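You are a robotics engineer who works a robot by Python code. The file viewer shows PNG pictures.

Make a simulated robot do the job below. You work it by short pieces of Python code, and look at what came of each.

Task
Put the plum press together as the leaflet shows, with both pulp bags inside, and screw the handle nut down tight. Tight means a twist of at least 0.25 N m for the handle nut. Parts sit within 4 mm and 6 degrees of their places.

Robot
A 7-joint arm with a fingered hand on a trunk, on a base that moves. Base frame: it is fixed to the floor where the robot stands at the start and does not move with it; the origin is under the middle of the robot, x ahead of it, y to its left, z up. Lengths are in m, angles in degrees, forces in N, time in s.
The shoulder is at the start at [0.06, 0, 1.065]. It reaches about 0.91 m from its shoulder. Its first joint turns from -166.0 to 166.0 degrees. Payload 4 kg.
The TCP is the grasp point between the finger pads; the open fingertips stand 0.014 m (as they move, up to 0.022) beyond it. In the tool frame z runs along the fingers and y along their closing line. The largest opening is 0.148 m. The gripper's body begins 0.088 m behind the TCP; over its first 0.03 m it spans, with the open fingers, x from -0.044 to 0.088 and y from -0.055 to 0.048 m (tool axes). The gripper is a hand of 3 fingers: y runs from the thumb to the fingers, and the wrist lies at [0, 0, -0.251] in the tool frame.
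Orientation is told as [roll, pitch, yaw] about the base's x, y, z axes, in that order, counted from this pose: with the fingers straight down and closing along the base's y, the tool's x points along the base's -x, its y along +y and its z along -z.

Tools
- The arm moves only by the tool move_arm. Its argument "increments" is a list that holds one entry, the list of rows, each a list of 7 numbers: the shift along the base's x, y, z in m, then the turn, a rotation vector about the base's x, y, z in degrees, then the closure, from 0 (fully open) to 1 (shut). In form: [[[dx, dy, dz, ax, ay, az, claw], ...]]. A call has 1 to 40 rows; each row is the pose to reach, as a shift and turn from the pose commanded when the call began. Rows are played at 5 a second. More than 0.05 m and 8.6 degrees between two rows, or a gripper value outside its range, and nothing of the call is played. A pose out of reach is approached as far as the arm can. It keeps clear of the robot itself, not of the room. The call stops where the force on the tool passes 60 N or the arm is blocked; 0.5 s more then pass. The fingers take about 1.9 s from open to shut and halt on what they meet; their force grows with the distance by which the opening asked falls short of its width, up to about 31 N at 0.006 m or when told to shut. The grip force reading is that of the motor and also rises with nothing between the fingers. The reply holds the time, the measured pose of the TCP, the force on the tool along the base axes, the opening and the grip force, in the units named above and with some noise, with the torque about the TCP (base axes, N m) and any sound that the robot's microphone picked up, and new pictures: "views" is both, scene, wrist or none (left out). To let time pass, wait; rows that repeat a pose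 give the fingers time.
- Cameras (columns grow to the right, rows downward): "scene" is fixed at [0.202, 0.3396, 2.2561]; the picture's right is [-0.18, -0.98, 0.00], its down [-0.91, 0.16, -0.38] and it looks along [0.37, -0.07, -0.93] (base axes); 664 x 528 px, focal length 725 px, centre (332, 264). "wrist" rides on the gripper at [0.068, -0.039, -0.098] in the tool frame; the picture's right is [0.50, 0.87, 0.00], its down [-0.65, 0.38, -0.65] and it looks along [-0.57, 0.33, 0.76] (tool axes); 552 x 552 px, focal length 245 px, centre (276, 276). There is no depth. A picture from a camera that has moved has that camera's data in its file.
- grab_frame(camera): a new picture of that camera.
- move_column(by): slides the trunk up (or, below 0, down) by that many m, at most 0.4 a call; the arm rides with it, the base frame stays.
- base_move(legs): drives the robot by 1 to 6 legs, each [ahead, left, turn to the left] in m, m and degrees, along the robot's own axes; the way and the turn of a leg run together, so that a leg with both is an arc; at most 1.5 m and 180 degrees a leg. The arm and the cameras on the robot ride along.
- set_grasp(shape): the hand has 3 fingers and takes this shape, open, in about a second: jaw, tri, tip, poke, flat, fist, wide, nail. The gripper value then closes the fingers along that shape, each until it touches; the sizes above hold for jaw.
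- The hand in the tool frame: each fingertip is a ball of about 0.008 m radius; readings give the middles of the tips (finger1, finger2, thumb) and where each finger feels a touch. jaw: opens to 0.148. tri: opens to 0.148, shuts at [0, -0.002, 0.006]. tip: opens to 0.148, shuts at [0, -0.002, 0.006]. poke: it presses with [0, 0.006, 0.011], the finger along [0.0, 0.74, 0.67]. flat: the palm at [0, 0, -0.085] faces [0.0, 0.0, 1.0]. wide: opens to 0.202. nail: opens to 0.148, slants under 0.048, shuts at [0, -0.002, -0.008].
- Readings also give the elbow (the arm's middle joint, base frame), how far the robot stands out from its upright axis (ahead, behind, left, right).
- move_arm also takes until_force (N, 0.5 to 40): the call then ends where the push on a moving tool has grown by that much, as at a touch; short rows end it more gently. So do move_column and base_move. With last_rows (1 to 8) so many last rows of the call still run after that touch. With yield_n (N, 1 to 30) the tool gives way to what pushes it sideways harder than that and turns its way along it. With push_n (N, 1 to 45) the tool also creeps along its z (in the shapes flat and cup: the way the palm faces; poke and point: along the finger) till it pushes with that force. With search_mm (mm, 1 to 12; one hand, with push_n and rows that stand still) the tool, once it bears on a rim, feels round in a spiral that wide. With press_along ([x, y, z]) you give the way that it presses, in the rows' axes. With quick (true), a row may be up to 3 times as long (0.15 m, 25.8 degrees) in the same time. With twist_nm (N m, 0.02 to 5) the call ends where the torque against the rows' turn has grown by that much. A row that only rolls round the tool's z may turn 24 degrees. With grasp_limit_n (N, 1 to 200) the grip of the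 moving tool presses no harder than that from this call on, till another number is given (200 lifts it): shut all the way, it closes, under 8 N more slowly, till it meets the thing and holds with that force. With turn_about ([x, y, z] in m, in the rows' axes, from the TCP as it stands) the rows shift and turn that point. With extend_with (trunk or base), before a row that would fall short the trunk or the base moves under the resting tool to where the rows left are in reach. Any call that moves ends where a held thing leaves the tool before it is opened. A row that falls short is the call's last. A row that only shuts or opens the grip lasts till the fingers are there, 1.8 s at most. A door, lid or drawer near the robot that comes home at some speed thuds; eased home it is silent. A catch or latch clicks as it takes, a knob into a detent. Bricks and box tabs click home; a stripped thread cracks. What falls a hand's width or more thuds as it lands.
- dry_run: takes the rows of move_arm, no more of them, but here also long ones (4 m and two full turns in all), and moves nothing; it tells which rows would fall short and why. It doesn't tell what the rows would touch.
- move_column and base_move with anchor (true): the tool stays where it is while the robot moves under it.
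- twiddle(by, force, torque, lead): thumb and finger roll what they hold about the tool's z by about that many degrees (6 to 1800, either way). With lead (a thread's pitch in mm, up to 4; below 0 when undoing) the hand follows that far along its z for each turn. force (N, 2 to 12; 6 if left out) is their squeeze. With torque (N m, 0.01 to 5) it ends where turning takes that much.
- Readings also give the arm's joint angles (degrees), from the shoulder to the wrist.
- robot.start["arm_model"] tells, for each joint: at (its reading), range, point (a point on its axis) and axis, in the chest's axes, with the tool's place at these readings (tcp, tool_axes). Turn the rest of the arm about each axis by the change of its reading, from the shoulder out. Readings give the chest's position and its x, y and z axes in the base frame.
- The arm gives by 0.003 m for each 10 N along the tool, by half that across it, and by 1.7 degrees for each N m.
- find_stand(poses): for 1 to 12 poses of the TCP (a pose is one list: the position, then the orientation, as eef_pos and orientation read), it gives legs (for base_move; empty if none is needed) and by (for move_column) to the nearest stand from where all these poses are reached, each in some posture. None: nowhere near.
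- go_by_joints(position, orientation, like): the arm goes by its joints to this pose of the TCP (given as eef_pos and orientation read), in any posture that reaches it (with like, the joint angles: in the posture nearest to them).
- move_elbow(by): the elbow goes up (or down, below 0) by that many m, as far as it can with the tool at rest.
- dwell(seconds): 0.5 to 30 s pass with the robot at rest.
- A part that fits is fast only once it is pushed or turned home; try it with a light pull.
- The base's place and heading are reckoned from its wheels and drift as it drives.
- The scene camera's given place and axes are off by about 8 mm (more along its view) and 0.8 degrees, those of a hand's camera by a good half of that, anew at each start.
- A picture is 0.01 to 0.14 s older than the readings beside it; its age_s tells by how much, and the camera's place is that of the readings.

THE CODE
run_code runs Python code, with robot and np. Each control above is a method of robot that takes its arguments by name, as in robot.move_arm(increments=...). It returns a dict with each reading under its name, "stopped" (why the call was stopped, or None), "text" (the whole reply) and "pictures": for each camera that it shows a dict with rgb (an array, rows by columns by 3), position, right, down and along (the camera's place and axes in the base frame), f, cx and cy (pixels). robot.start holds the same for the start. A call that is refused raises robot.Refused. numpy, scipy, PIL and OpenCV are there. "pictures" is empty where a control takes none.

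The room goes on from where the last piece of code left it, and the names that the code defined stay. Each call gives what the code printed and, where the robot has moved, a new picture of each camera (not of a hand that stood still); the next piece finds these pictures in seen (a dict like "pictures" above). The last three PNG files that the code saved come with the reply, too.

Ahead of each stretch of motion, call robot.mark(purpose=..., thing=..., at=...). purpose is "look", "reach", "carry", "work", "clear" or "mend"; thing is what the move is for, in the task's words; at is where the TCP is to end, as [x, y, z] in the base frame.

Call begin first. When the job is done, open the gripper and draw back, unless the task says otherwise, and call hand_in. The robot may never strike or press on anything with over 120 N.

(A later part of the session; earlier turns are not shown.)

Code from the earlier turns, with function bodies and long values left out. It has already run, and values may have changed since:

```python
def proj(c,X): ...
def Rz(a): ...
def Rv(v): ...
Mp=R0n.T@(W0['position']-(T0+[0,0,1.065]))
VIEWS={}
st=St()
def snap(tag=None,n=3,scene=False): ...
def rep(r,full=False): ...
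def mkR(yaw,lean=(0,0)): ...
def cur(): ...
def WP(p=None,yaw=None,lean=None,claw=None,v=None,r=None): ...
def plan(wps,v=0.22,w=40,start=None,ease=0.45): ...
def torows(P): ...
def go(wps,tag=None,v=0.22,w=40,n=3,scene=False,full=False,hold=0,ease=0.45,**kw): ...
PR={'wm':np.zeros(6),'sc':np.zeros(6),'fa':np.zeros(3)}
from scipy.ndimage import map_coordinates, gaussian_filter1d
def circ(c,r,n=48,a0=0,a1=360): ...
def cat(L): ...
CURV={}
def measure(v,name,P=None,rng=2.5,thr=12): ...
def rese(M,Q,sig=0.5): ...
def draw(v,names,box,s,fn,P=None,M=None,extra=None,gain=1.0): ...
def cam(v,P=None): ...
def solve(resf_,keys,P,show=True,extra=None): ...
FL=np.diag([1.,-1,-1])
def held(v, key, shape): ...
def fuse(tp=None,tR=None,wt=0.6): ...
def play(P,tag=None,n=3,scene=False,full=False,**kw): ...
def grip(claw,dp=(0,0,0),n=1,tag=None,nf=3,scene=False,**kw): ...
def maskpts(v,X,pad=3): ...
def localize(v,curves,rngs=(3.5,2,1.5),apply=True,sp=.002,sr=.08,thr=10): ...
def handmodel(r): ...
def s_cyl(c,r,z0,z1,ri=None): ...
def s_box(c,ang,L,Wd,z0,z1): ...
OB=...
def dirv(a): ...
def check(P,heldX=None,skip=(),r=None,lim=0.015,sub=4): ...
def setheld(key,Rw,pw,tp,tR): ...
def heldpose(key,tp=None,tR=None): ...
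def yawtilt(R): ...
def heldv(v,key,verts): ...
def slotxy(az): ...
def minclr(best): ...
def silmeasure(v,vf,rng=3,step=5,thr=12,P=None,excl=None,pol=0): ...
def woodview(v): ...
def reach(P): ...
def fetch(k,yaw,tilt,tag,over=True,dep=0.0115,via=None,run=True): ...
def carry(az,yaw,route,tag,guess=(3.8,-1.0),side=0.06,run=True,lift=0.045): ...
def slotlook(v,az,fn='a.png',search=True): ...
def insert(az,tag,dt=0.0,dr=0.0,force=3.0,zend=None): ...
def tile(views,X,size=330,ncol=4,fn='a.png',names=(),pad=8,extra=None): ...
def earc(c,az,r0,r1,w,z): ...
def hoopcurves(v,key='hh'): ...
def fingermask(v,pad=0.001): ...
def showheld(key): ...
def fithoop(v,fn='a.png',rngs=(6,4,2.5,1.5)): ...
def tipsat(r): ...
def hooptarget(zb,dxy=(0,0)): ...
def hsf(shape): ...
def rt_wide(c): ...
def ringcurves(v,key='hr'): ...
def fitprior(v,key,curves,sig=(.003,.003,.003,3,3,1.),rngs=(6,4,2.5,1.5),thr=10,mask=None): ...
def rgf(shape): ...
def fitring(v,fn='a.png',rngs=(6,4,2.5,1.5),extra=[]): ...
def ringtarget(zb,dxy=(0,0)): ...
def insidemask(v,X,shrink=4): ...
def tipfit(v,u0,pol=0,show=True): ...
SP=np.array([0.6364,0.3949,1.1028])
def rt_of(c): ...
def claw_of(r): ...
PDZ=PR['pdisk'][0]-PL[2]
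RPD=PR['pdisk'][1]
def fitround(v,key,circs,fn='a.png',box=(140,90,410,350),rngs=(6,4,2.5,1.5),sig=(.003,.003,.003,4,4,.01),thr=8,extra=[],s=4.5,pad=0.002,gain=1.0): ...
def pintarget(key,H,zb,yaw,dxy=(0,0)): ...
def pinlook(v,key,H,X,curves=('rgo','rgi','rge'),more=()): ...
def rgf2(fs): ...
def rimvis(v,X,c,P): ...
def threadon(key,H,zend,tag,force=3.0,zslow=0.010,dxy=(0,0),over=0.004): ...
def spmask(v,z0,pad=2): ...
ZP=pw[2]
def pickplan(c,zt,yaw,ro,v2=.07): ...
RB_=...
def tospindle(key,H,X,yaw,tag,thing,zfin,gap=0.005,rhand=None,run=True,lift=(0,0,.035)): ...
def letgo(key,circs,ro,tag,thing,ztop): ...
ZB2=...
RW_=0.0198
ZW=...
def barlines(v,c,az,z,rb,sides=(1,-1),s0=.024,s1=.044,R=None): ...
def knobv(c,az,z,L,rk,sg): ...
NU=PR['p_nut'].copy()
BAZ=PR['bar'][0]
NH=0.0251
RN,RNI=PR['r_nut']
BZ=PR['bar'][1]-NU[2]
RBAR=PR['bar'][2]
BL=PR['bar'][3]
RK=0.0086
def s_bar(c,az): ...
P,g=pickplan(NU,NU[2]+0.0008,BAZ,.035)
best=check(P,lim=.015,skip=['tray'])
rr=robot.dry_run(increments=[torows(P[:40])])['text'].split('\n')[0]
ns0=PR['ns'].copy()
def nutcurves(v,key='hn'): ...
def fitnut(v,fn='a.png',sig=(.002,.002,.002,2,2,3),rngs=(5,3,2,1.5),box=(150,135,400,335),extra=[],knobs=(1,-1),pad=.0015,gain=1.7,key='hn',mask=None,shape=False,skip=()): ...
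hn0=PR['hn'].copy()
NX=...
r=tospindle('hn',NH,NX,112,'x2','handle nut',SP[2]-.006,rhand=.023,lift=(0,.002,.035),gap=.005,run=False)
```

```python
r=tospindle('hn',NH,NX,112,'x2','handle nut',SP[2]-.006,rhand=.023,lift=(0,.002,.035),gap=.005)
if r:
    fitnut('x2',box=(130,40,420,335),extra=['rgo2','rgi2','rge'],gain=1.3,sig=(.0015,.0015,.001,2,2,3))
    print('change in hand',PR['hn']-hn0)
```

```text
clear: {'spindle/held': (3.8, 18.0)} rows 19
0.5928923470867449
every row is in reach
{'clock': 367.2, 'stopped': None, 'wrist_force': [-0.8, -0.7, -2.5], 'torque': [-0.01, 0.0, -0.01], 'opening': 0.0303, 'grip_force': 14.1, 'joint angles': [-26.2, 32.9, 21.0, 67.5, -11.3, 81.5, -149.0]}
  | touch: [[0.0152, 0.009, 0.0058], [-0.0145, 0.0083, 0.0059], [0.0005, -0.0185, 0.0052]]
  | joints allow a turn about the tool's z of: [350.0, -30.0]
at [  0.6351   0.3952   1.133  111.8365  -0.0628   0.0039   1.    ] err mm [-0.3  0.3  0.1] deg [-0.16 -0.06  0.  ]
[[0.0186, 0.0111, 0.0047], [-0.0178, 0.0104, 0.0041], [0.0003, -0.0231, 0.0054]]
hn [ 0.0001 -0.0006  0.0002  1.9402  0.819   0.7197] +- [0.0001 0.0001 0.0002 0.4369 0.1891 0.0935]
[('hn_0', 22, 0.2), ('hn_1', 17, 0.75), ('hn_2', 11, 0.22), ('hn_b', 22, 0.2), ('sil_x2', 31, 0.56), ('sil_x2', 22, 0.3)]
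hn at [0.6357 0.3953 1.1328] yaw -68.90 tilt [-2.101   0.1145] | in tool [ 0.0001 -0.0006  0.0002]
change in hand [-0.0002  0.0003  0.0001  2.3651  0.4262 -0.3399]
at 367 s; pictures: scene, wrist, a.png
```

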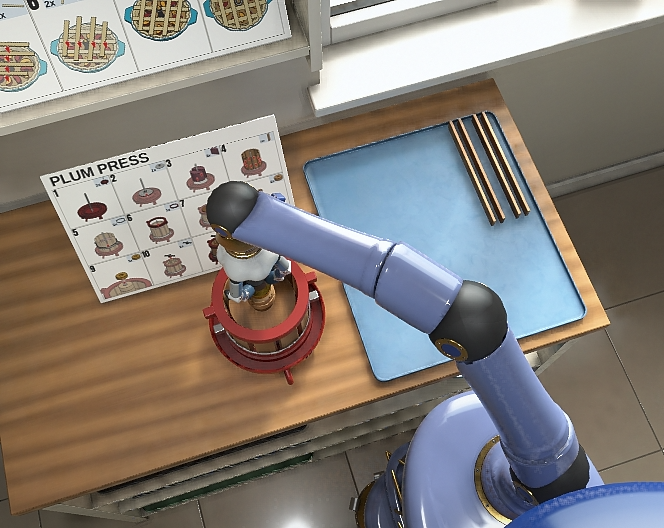

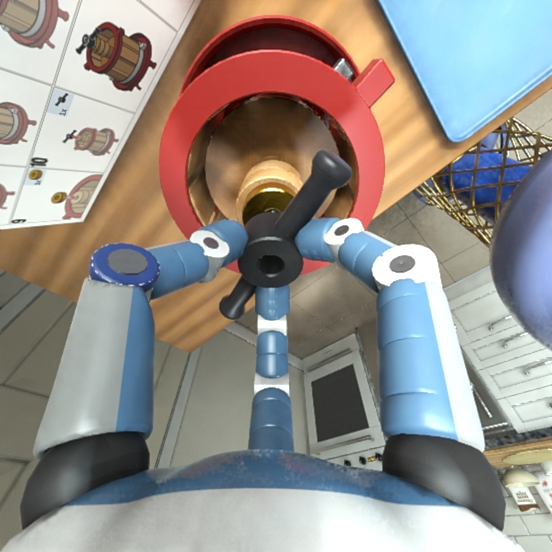

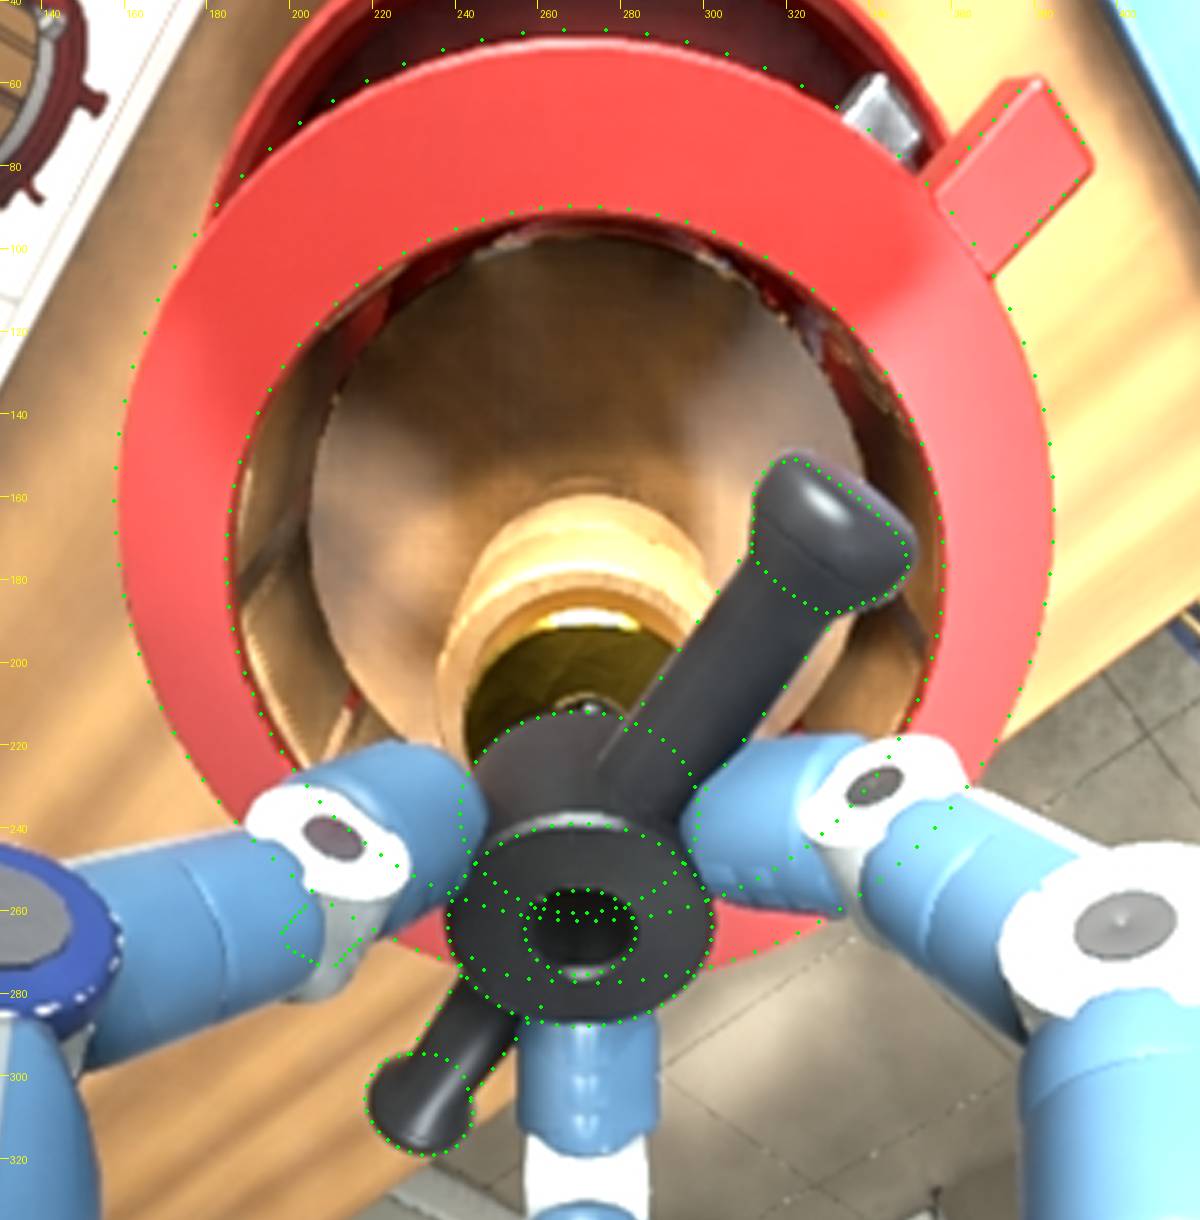

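```python
PR['hn'][3:5]=[0.8,0.3];NH=0.0254
v='x2';VIEWS[v]['mask']=VIEWS[v]['hm'].copy()
maskpts(v,heldv(v,'hn',lambda P:NX[:120])(PR),3);maskpts(v,heldv(v,'hn',lambda P:NX[120:])(PR),3)
localize(v,['rgo2','rgi2','rge','rimv'],rngs=(4,2.5,1.5),sp=.0012)
pw,Rw=heldpose('hn');b=pw-Rw[:,2]*NH;print('hole bottom - tip (mm)',((b-SP)*1e3).round(2),'tilt',yawtilt(Rw)[1].round(2),'tool axis - tip',((st.p-SP)*1e3).round(2),cur())
CURV['stack']=dict(f=lambda P:cat([circ(np.r_[SP[:2],ZB2],RB_,36),circ(np.r_[SP[:2],ZW],RW_,36),circ(np.r_[SP[:2],ZP+PDZ],RPD,72),circ(np.r_[SP[:2],ZW],.0072,16)]))
draw(v,['rgo2','rgi2','stack','hn_2'],(190,80,350,260),7,'a.png')
```

```text
d_x2 [ 0.0004 -0.0002 -0.0001 -0.0823 -0.1843  0.0114] +- [0.0001 0.0001 0.0002 0.0568 0.0568 0.0623]
{'rgo2': (62, 0.18), 'rgi2': (57, 0.43), 'rge': (18, 0.52), 'rimv': (20, 0.3)}
hole bottom - tip (mm) [0.21 0.16 4.5 ] tilt [-1.03  0.13] tool axis - tip [-0.89  0.1  30.1 ] [  0.6355   0.395    1.1329 111.8477  -0.1451  -0.1804   1.    ]
at 367 s; pictures: a.png
```

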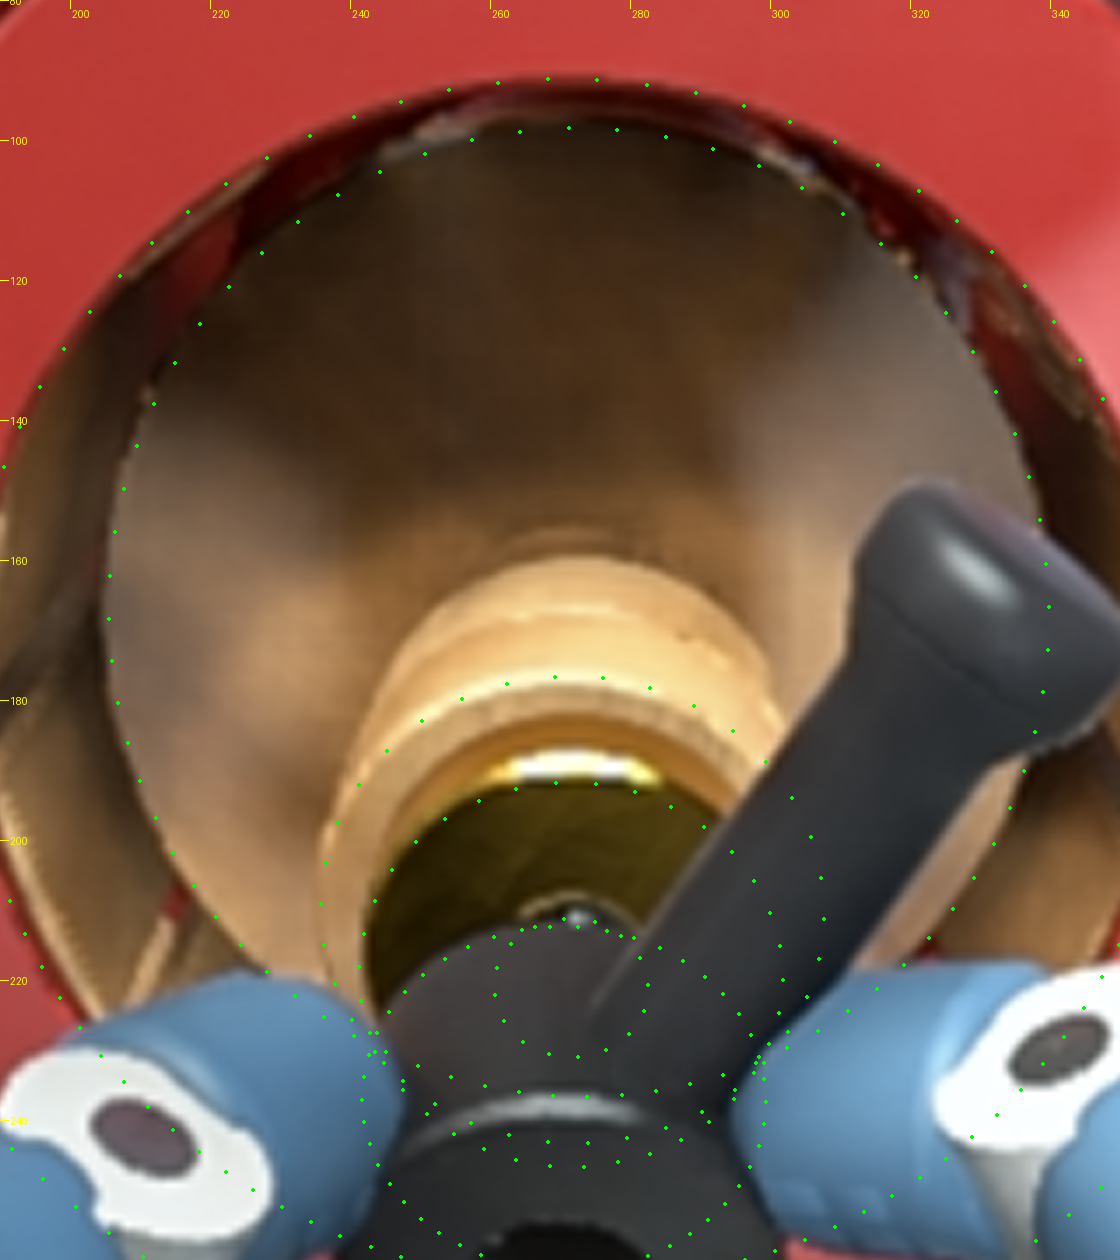

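```python
p=st.p.copy()
r=go([WP(p+[0,-.0001,-.002],lean=(0,0),v=.009,r=0),WP(p+[.0002,-.0001,-.019],v=.009)],'x3',n=4,ease=.2,until_force=3.5,scene=True);print(st.last['fingertips'])
def nutlook(v,fn='a.png',**kw):
    fitnut(v,None,**kw)
    VIEWS[v]['mask']=VIEWS[v]['hm'].copy();maskpts(v,heldv(v,'hn',lambda P:NX[:120])(PR),3);maskpts(v,heldv(v,'hn',lambda P:NX[120:])(PR),3)
    localize(v,['rgo2','rgi2','rge','rimv'],rngs=(4,2.5,1.5),sp=.0012)
    pw,Rw=heldpose('hn');b=pw-Rw[:,2]*NH;print('nut bottom - tip (mm)',((b-SP)*1e3).round(2),'gap to washer %.1f'%((b[2]-ZW)*1e3),'yaw,tilt',yawtilt(Rw),'tool axis - tip',((st.p-SP)*1e3).round(2))
    if fn:draw(v,['hn_0','hn_2','hn_b','stack'],(180,140,370,335),6,fn,gain=1.3)
    return b
nutlook('x3',sig=(.0015,.0015,.001,2,2,3))
```

```text
{'clock': 369.4, 'stopped': "stopped in row 8: the force on the tool changed by as much as was asked; the commanded pose now lies on the row's line, as far along as the tool got", 'wrist_force': [-0.9, -0.7, -1.0], 'torque': [0.02, 0.07, 0.04], 'opening': 0.0304, 'grip_force': 14.0, 'joint angles': [-25.9, 33.1, 21.0, 68.8, -11.3, 80.0, -149.0]}
  | touch: [[0.015, 0.0089, 0.0044], [-0.0134, 0.0088, 0.0065], [0.0, -0.0174, 0.0054]]
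  | joints allow a turn about the tool's z of: [350.0, -30.0]
  | stopped in row 8: the force on the tool changed by as much as was asked; the commanded pose now lies on the row's line, as far along as the tool got
at [  0.6357   0.3948   1.1239 111.7092   0.135    0.0068   1.    ] err mm [ 0.  -0.1 10. ] deg [-0.14  0.14  0.01]
[[0.0186, 0.0111, 0.0047], [-0.0178, 0.0104, 0.0041], [0.0003, -0.0231, 0.0054]]
hn [ 0.0007 -0.0005 -0.0001  1.7963 -0.3205  0.808 ] +- [0.0001 0.0001 0.0002 0.4029 0.1858 0.0956]
[('hn_0', 21, 0.28), ('hn_1', 18, 0.67), ('hn_2', 11, 0.12), ('hn_b', 22, 0.23), ('sil_x3', 29, 0.58), ('sil_x3', 22, 0.36)]
hn at [0.6365 0.3944 1.124 ] yaw -69.09 tilt [-1.55  -1.086] | in tool [ 0.0007 -0.0005 -0.0001]
d_x3 [ 0.0002 -0.0005  0.0004 -0.1155 -0.1762  0.0125] +- [0.0001 0.0001 0.0002 0.0564 0.0542 0.0581]
{'rgo2': (64, 0.21), 'rgi2': (54, 0.44), 'rge': (23, 0.71), 'rimv': (20, 0.3)}
nut bottom - tip (mm) [ 1.01 -0.58 -3.73] gap to washer 13.0 yaw,tilt (np.float64(-69.0800101544757), array([-1.7259, -0.9709])) tool axis - tip [-0.49 -0.58 21.55]
at 369 s; pictures: scene, wrist, a.png
```

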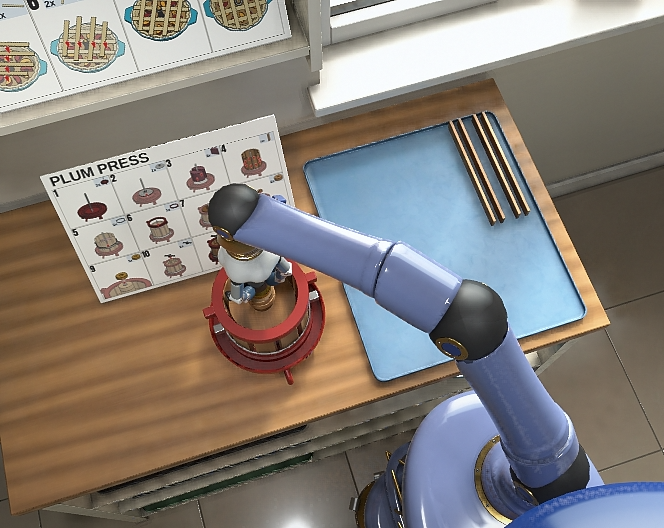

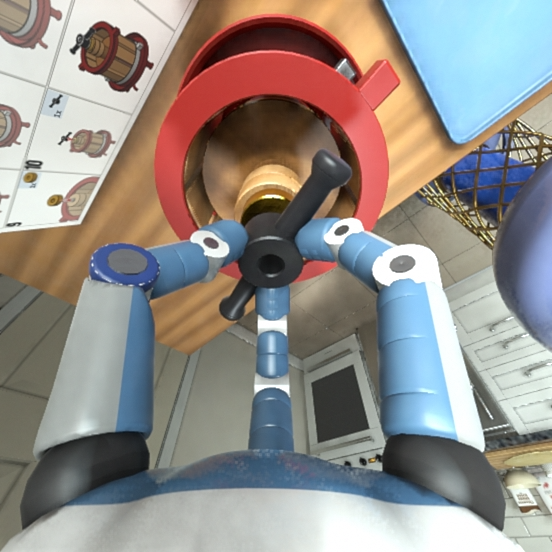

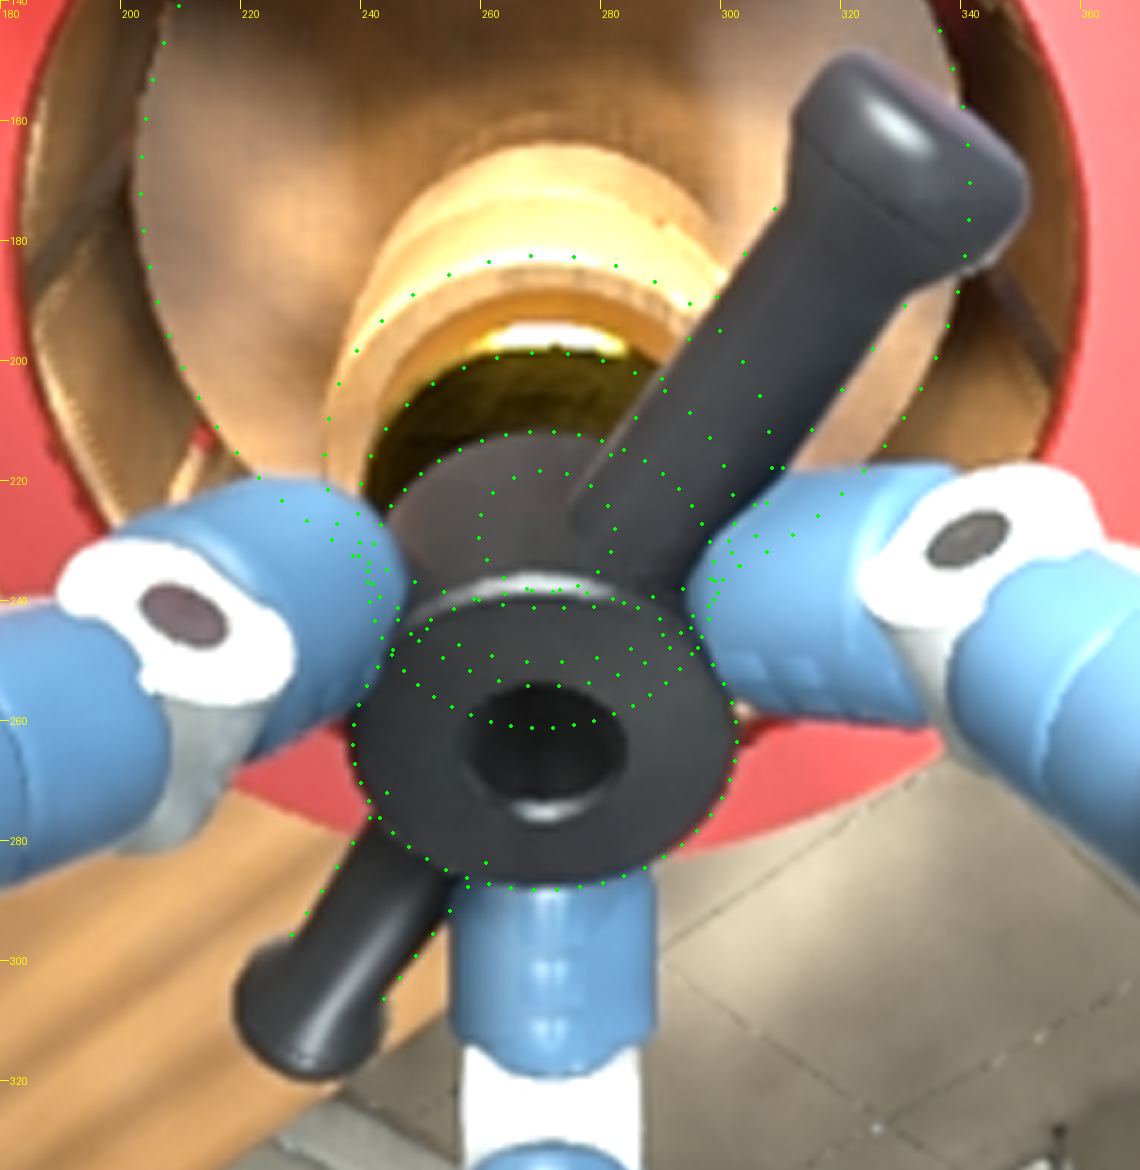

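```python
robot.mark(purpose='work',thing='handle nut',at=[SP[0],SP[1],ZW+NH])
ax=st.R[:,2].copy();sh=np.array([.0004,.0005,0])
steps=[3,6,8]+[12,15]+[17]*15+[12,7,3];ang=np.cumsum(steps);print(ang[-1],len(ang))
rows=[[*map(float,sh*min(1,(i+1)/3)),*map(float,ax*a),1.0] for i,a in enumerate(ang)]
print(robot.dry_run(increments=[rows])['text'].split('\n')[0])
p0=st.p.copy();y0=cur()[3]
r=robot.move_arm(increments=[rows],push_n=3,twist_nm=0.15);rep(r);print(r['fingertips'],r['eef_pos'],r['orientation'])
snap('x4',4,True);fuse();print(cur(),'sank mm',(p0[2]-st.p[2])*1e3)
nutlook('x4',sig=(.0015,.0015,.001,2,2,4))
```

```text
321 23
every row is in reach
{'clock': 374.4, 'stopped': None, 'wrist_force': [0.5, -3.4, -0.6], 'torque': [-0.08, 0.07, 0.07], 'opening': 0.0307, 'grip_force': 13.6, 'joint angles': [-59.6, 36.2, -36.4, 68.5, 20.8, 82.0, 152.1]}
  | touch: [[0.0156, 0.0087, 0.0056], [-0.0143, 0.0078, 0.0069], [-0.0008, -0.0172, 0.0049]]
  | joints allow a turn about the tool's z of: [30.0, -350.0]
[[0.0186, 0.0111, 0.0047], [-0.0178, 0.0104, 0.0041], [0.0003, -0.0231, 0.0054]] [0.6361, 0.3952, 1.1215] [0.4, -0.2, 150.5]
[   0.6362    0.3946    1.1222 -209.4281   -0.2661    0.374     1.    ] sank mm 2.1735741082857807
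hn [ 0.002  -0.0011 -0.0013 -1.1016 -0.4965  0.2208] +- [0.0001 0.0001 0.0002 0.4366 0.1919 0.1025]
[('hn_0', 21, 0.51), ('hn_1', 19, 0.59), ('hn_2', 10, 0.55), ('hn_b', 21, 0.21), ('sil_x4', 24, 0.2), ('sil_x4', 21, 0.51)]
hn at [0.6384 0.3946 1.1235] yaw -29.66 tilt [1.3488 0.9796] | in tool [ 0.002  -0.0011 -0.0013]
d_x4 [ 0.0003 -0.0007 -0.0006 -0.0409 -0.1226  0.0444] +- [0.0001 0.0001 0.0001 0.061  0.0541 0.063 ]
{'rgo2': (63, 0.22), 'rgi2': (54, 0.6), 'rge': (28, 0.43), 'rimv': (23, 0.72)}
nut bottom - tip (mm) [ 1.76 -1.42 -5.34] gap to washer 11.3 yaw,tilt (np.float64(-29.613207125586083), array([1.2255, 1.0215])) tool axis - tip [ 0.03 -0.94 18.73]
at 374 s; pictures: scene, wrist, a.png
```

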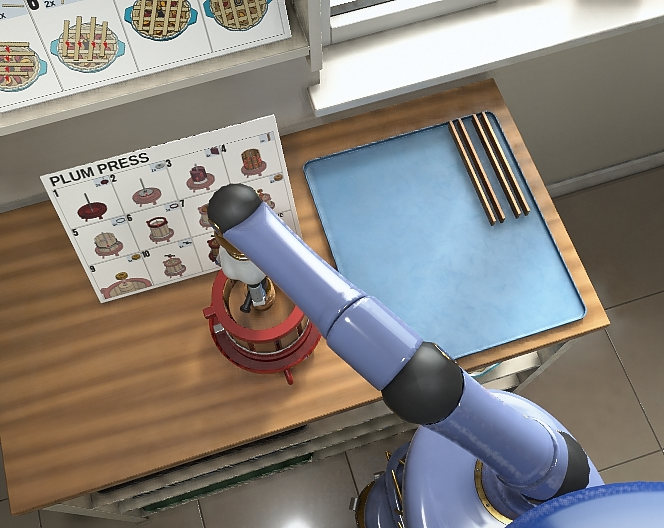

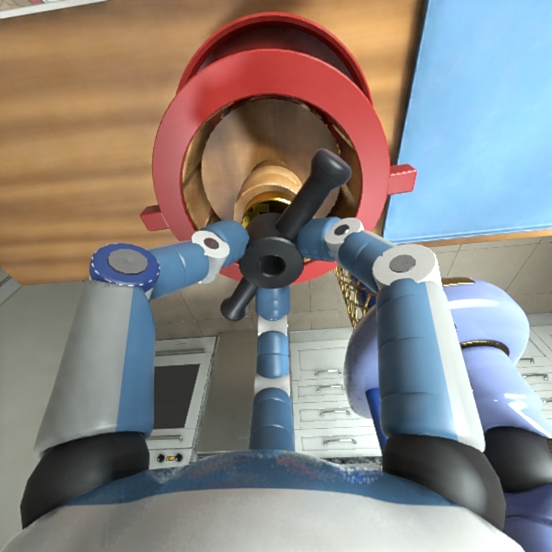

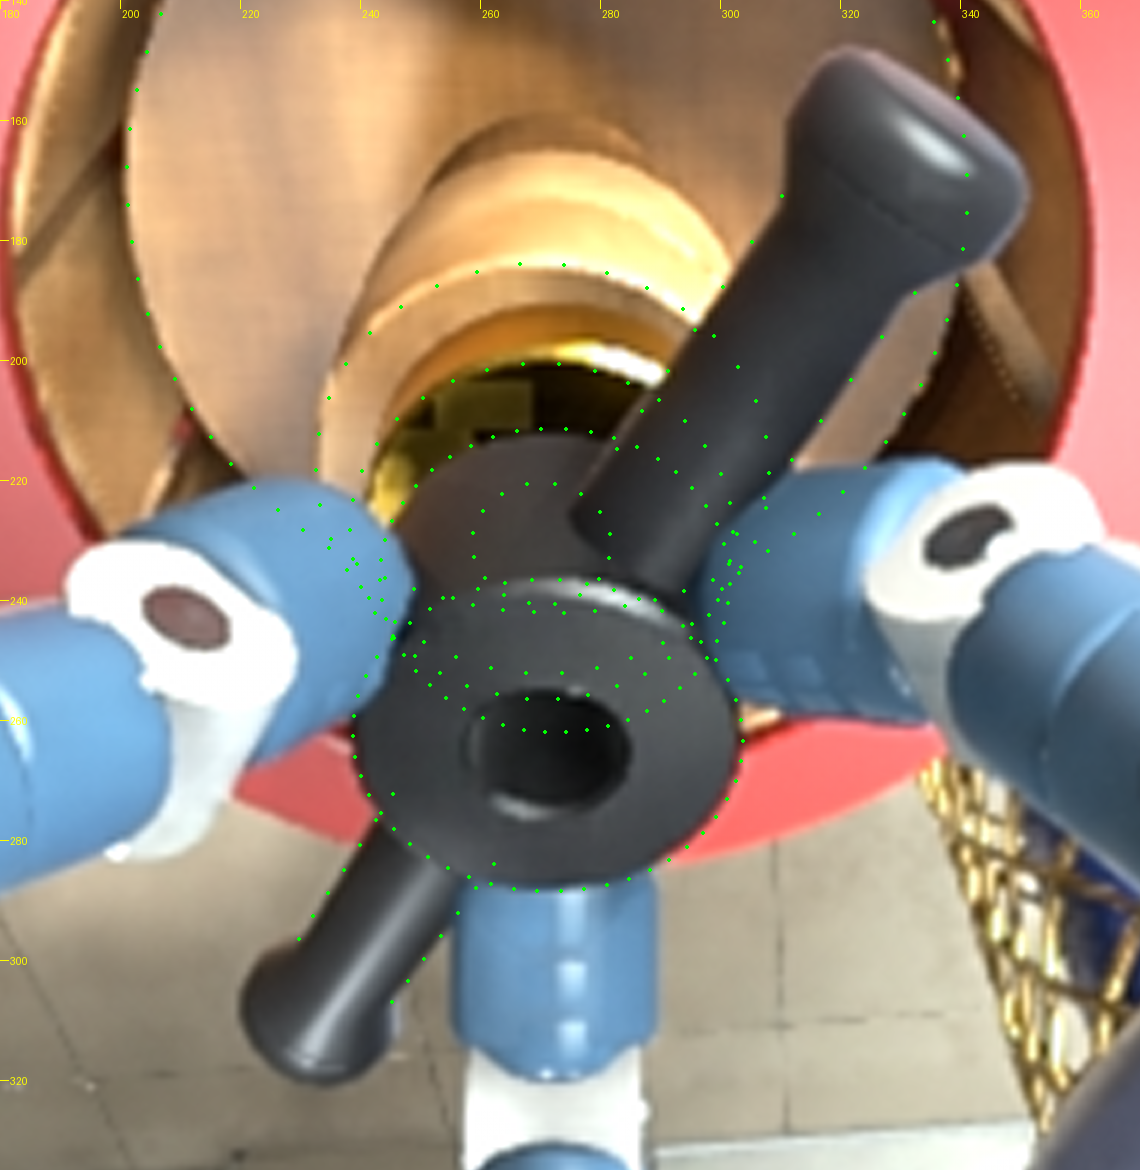

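```python
robot.mark(purpose='work',thing='handle nut',at=st.p.tolist())
r=grip(claw_of(.070),n=1,tag='x5',nf=5,scene=True)
PR['nw']=np.array([SP[0],SP[1],st.p[2],-29.7+180])   # nut top centre and bar azimuth, world
def nwcurves(v):
    CURV['nw_0']=dict(f=lambda P:circ(P['nw'][:3],P['ns'][0],48));CURV['nw_2']=dict(f=lambda P:circ(P['nw'][:3]-[0,0,P['ns'][3]-.0005],P['ns'][2],48),side=1)
    CURV['nw_b']=dict(f=lambda P:barlines(cam(v,P)['position'],P['nw'],P['nw'][3],P['nw'][2]+P['ns'][4],P['ns'][5],s0=.021,s1=.044))
    return ['nw_0','nw_2','nw_b']
def nutworld(v,fn='a.png',rngs=(5,3,2,1.5),sigz=.002,siga=6,pad=.002):
    fingermask(v,pad);hm=VIEWS[v]['hm'].copy();c=nwcurves(v);n=PR['nw']
    NW=lambda X:X@Rz(n[3]).T+n[:3]
    maskpts(v,NW(NX[:120]),4);maskpts(v,NW(NX[120:]),4)
    localize(v,['rgo2','rgi2','rge','rimv'],rngs=(5,3,2,1.5),sp=.0012);VIEWS[v]['mask']=hm
    KV=[(lambda sg:lambda P:knobv(P['nw'],P['nw'][3],P['nw'][2]+P['ns'][4],P['ns'][6],P['ns'][7],sg))(sg) for sg in(1,-1)]
    x0=np.r_[SP[:2],PR['nw'][2:]]
    for i,g_ in enumerate(rngs):
        M=[measure(v,k,rng=g_,thr=7) for k in c]+[silmeasure(v,f,g_,3,10) for f in KV];M=[m for m in M if m['ok'].any()]
        solve(lambda Q:rese(M,Q,max(.5,g_/4)),['nw'],PR,show=i==len(rngs)-1,extra=lambda Q:(Q['nw']-x0)/np.array([.0001,.0001,sigz,siga]))
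    print([(m['name'][:6],int(m['ok'].sum()),round(float(np.median(np.abs(rese([m],PR,1)))),2)) for m in M])
    print('nut top %.4f gap %.1f mm bar az %.1f'%(PR['nw'][2],(PR['nw'][2]-NH-ZW)*1e3,PR['nw'][3]))
    if fn:
        u=proj(cam(v),NW(NX));lo=u.min(0)-25;hi=u.max(0)+25;draw(v,[m['name'] for m in M]+['stack'],(*lo,*hi),1200/(hi-lo).max(),fn,gain=1.4)
    return PR['nw'].copy()
nw0=nutworld('x5');print(cur())
```

```text
{'clock': 377.1, 'stopped': None, 'wrist_force': [-0.1, 0.4, -0.3], 'torque': [0.01, -0.02, 0.0], 'opening': 0.1234, 'grip_force': 0.2, 'joint angles': [-59.6, 36.2, -36.4, 68.5, 20.7, 82.0, 152.1]}
  | mean force: [0.19, -0.56, -0.04]
  | joints allow a turn about the tool's z of: [30.0, -350.0]
tips [[0.0606, 0.0348, 0.0065], [-0.0615, 0.0349, 0.0058], [-0.0002, -0.0701, 0.006]]
at [   0.6364    0.3941    1.1216 -209.4283   -0.3031    0.3151    0.3861]
d_x5 [ 0.     -0.     -0.0001 -0.064  -0.1361  0.0194] +- [0.0001 0.0001 0.0001 0.0604 0.0537 0.0686]
{'rgo2': (76, 0.17), 'rgi2': (80, 0.5), 'rge': (11, 0.28), 'rimv': (21, 0.65)}
nw [  0.6363   0.3945   1.1211 150.2175] +- [0.0001 0.     0.0001 0.0787]
[('nw_0', 42, 0.39), ('nw_2', 13, 0.65), ('nw_b', 26, 0.58), ('sil_x5', 21, 0.33), ('sil_x5', 24, 0.64)]
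nut top 1.1211 gap 9.6 mm bar az 150.2
[   0.6364    0.394     1.1215 -209.4094   -0.3672    0.1789    0.3861]
at 377 s; pictures: scene, wrist, a.png
```

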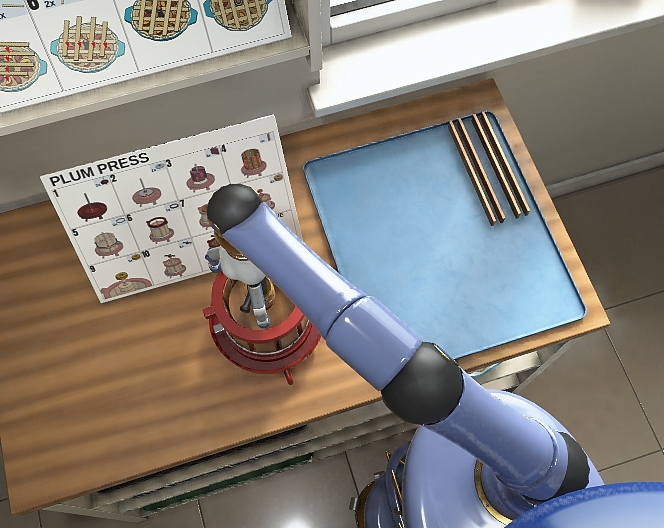

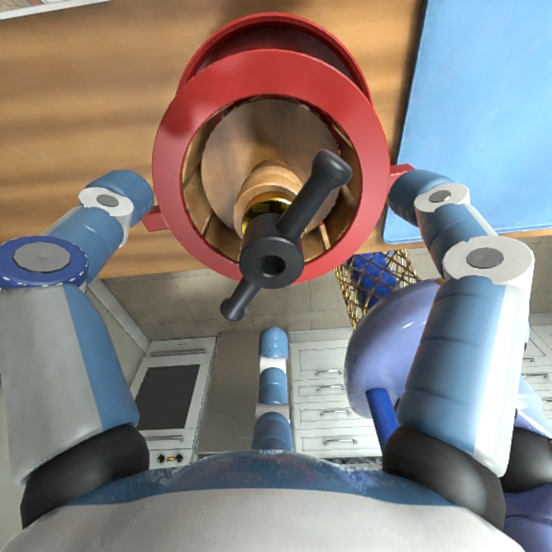

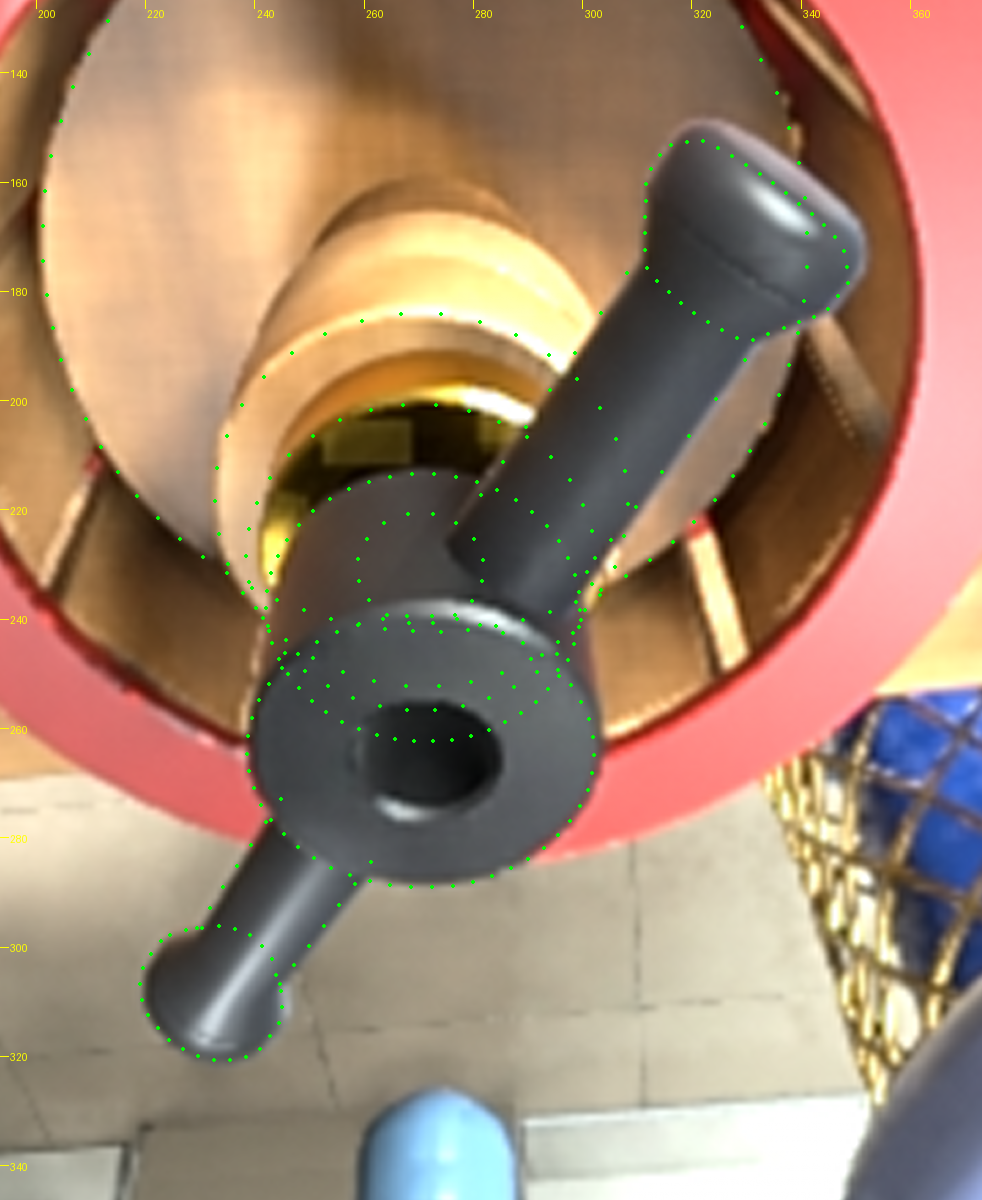

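```python
TIP=np.array([0.0606,0.035,0.006]);RHO_C=0.040;DEL=np.degrees(np.arcsin(.0136/RHO_C))
def crank(baz,turn,U,pitch,ztop,w=150,e=.6):
    c=cur();t0=st.p+st.R@TIP;q=t0[:2]-SP[:2];r0=np.hypot(*q);f0=np.degrees(np.arctan2(q[1],q[0]))
    free=(f0-(baz+DEL)+25)%180-25;tot=free+turn
    T=tot/w+e;n=int(np.ceil(T/.2));tt=np.arange(1,n+1)/n*T;T0=tot/w
    s=np.where(tt<e,tt**2/(2*e),np.where(tt>T0,T0-(T-tt)**2/(2*e),tt-e/2))*w
    sm=lambda x:(lambda x:x*x*(3-2*x))(np.clip(x,0,1))
    k=sm(s/max(free*.8,30));rho=r0+(RHO_C-r0)*k;z=t0[2]+(ztop+BZ-.003-t0[2])*k-np.maximum(s-free,0)/360*pitch
    yw=c[3]+U*s/tot;ln=c[4:6]*(1-k[:,None]);P=[]
    for i in range(n):
        tp=np.r_[SP[:2],z[i]]+dirv(f0-s[i])*rho[i];P.append(np.r_[tp-mkR(yw[i],ln[i])@TIP,yw[i],ln[i],c[6]])
    P=np.array(P);print('free %.0f rows %d max step %.3f max turn %.1f reach %.3f'%(free,n,np.linalg.norm(np.diff(np.r_[c[None],P][:,:3],axis=0),axis=1).max(),np.abs(np.diff(np.r_[c[3],yw])).max(),reach(P)))
    # clearance of the hand to the turning nut
    Q=np.r_[c[None],P];S=np.r_[0,s];out={}
    for u in np.arange(0,n+.01,.25):
        x=np.array([np.interp(u,np.arange(n+1),Q[:,j]) for j in range(7)]);a=max(0,np.interp(u,np.arange(n+1),S)-free)
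        X,rr,nm=handmodel(.07);Y=X@mkR(x[3],x[4:6]).T+x[:3];nm=np.array(nm);top=np.r_[SP[:2],ztop-a/360*pitch]
        d=s_bar(top,baz-a)(Y)-rr;dh=s_cyl(top,RN,top[2]-NH,top[2])(Y)-rr
        for g_ in('f1','f2','th','palm'):
            key=g_+('/free' if a==0 and np.interp(u,np.arange(n+1),S)<free-12 else '/push');out[key]=min(out.get(key,9),d[nm==g_].min())
        out['hub']=min(out.get('hub',9),dh.min())
    print({k_:round(v_*1e3,1) for k_,v_ in out.items()});return P
P=crank(nw0[3],540,180,.003,nw0[2]);best=check(P,r=.07,lim=.03)
print(robot.dry_run(increments=[torows(P)])['text'].split('\n')[0]);print(np.round(P[::3],3))
```

```text
free 130 rows 26 max step 0.033 max turn 7.9 reach 0.594
{'f1/free': np.float64(6.8), 'f2/free': np.float64(20.4), 'th/free': np.float64(18.1), 'palm/free': np.float64(81.7), 'hub': np.float64(9.2), 'f1/push': np.float64(-2.5), 'f2/push': np.float64(17.4), 'th/push': np.float64(18.7), 'palm/push': np.float64(77.8)}
clear: {'spindle/f1': (23.3, 14.5), 'b2/f1': (24.2, 22.5), 'w2/f1': (17.5, 21.5)} rows 26
every row is in reach
[[   0.63     0.391    1.121 -208.134   -0.365    0.178    0.386]
 [   0.552    0.405    1.115 -190.085   -0.083    0.041    0.386]
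 [   0.538    0.44     1.113 -166.527   -0.       0.       0.386]
 [   0.591    0.418    1.112 -142.968   -0.       0.       0.386]
 [   0.609    0.336    1.111 -119.409   -0.       0.       0.386]
 [   0.574    0.304    1.111  -95.851   -0.       0.       0.386]
 [   0.587    0.347    1.11   -72.292   -0.       0.       0.386]
 [   0.669    0.362    1.109  -48.734   -0.       0.       0.386]
 [   0.71     0.33     1.109  -30.685   -0.       0.       0.386]]
at 377 s; pictures: scene, wrist
```

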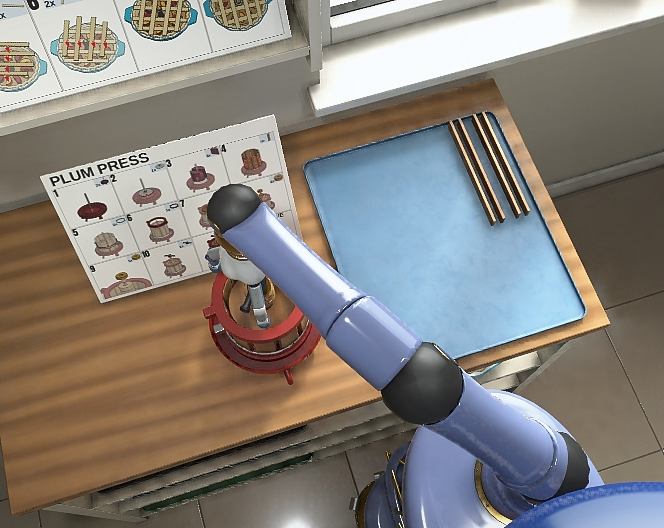

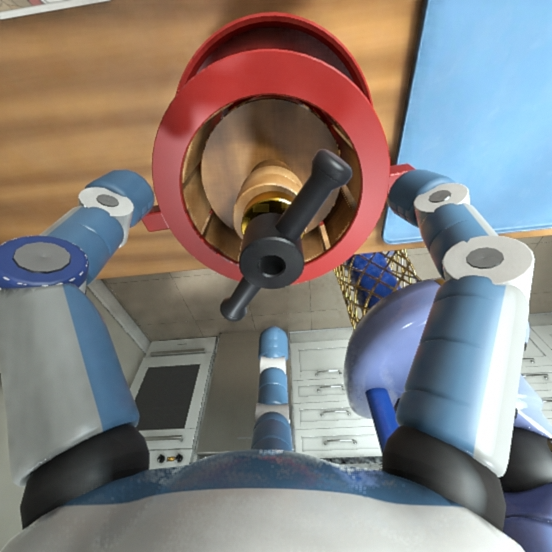

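```python
robot.mark(purpose='work',thing='handle nut',at=P[-1,:3].tolist())
r=play(P,'x6',n=5,scene=True);print(st.last['fingertips'])
PR['nw']=np.array([SP[0],SP[1],nw0[2]-.0045,nw0[3]-540-3])
nw1=nutworld('x6',rngs=(8,5,3,2,1.5),siga=10);print('turned',nw0[3]-nw1[3],'sank',(nw0[2]-nw1[2])*1e3)
```

```text
{'clock': 382.7, 'stopped': None, 'wrist_force': [-0.8, 1.7, 0.1], 'torque': [0.0, -0.04, -0.06], 'opening': 0.1239, 'grip_force': 0.0, 'joint angles': [-31.4, 35.5, -5.5, 65.7, 2.9, 79.0, -27.5]}
  | touch: [[0.0597, 0.03, 0.0015], -, -]
  | joints allow a turn about the tool's z of: [220.0, -160.0]
at [  0.7115   0.3285   1.1085 -29.2638  -0.255   -0.0428   0.3861] err mm [ 0.1  0.7 -0. ] deg [ 0.15 -0.26 -0.04]
[[0.0584, 0.036, 0.0071], [-0.0615, 0.0349, 0.0058], [-0.0002, -0.0701, 0.006]]
d_x6 [ 0.0001 -0.     -0.001   0.0232 -0.04   -0.0329] +- [0.0001 0.0001 0.0002 0.0626 0.0781 0.0645]
{'rgo2': (32, 0.77), 'rgi2': (28, 0.19), 'rge': (17, 0.29), 'rimv': (6, 0.32)}
nw [   0.6368    0.3947    1.1166 -392.4471] +- [0.0001 0.0001 0.0002 0.1828]
[('nw_0', 25, 0.9), ('nw_2', 11, 1.17), ('nw_b', 2, 1.54), ('sil_x6', 15, 0.53)]
nut top 1.1166 gap 5.1 mm bar az -392.4
turned 542.664659104879 sank 4.515748929522223
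at 383 s; pictures: scene, wrist, a.png
```

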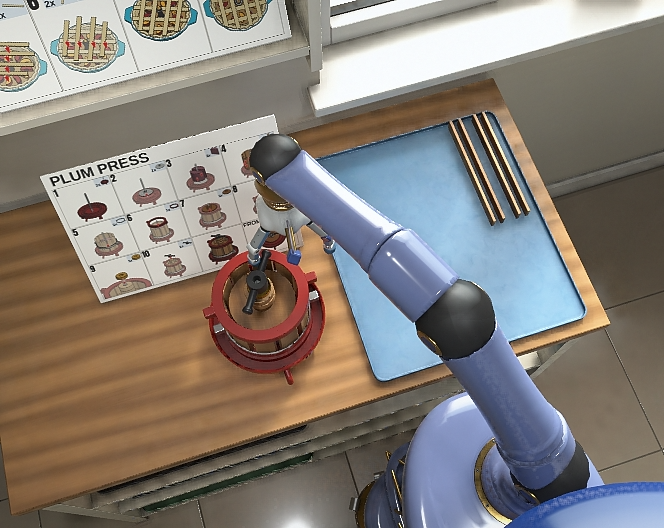

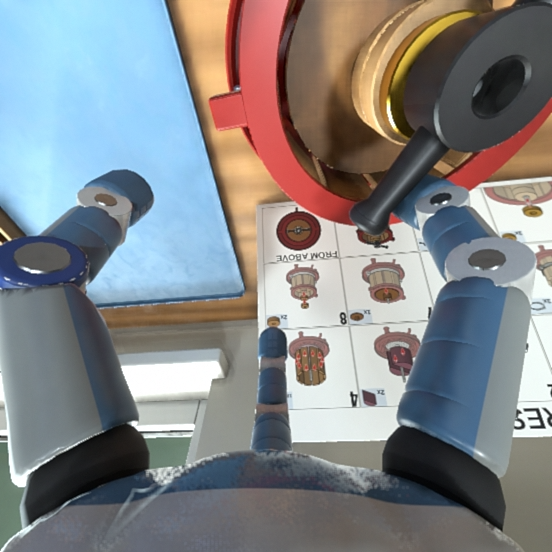

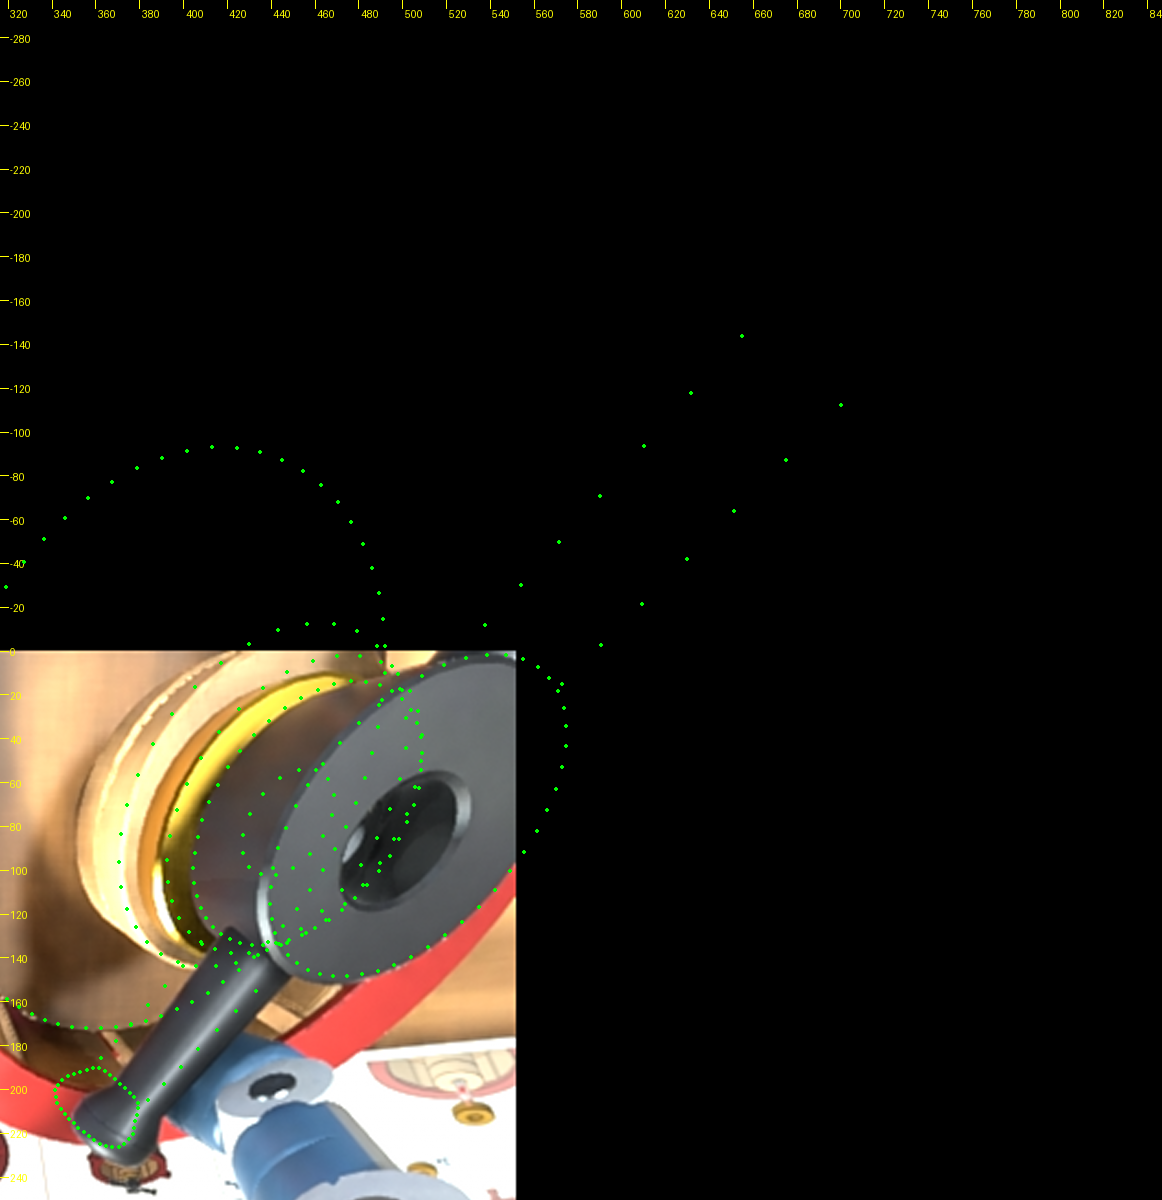

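```python
PR['nw']=np.array([SP[0],SP[1],1.1170,-386.])
nw1=nutworld('x6',None,rngs=(5,3,2,1.5),siga=10,pad=-.002);print('turned',nw0[3]-nw1[3],'sank',(nw0[2]-nw1[2])*1e3)
draw('x6',['nw_0','nw_2','nw_b','stack','sptip'],(335,0,552,240),5,'a.png',gain=1.4)
draw('x6_s',['nw_0','rgo2'],(200,240,325,345),8,'b.png',gain=1.3,extra=[nw1[:3]+dirv(nw1[3])*s_+[0,0,BZ] for s_ in(-.055,.055)])
# ridge spacing of the spindle, from a stored side picture
c_=cam('r7');zs=np.arange(1.04,1.094,.0001);u=proj(c_,np.array([np.r_[SP[:2],z_] for z_ in zs])+ (lambda d:d/np.linalg.norm(d)*.0054)(np.r_[c_['position'][:2]-SP[:2],0]))
I=map_coordinates(VIEWS['r7']['rgb'].mean(2),[u[:,1],u[:,0]+2],order=1);I-=gaussian_filter1d(I,20)
ps=np.arange(.002,.005,.00001);print('ridge spacing',ps[np.argmax([abs((I*np.exp(2j*np.pi*zs/p_)).sum()) for p_ in ps])])
```

```text
d_x6 [ 0.      0.     -0.001   0.0251 -0.0364 -0.0224] +- [0.0001 0.0001 0.0002 0.0627 0.0781 0.064 ]
{'rgo2': (33, 0.82), 'rgi2': (31, 0.2), 'rge': (17, 0.27), 'rimv': (6, 0.32)}
nw [   0.637     0.3947    1.1165 -385.4627] +- [0.0001 0.0001 0.0001 0.1166]
[('nw_0', 27, 0.77), ('nw_2', 12, 0.98), ('nw_b', 9, 0.97), ('sil_x6', 22, 0.43)]
nut top 1.1165 gap 5.0 mm bar az -385.5
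turned 535.6801827347831 sank 4.643284373240686
ridge spacing 0.0029900000000000026
at 383 s; pictures: a.png, b.png
```

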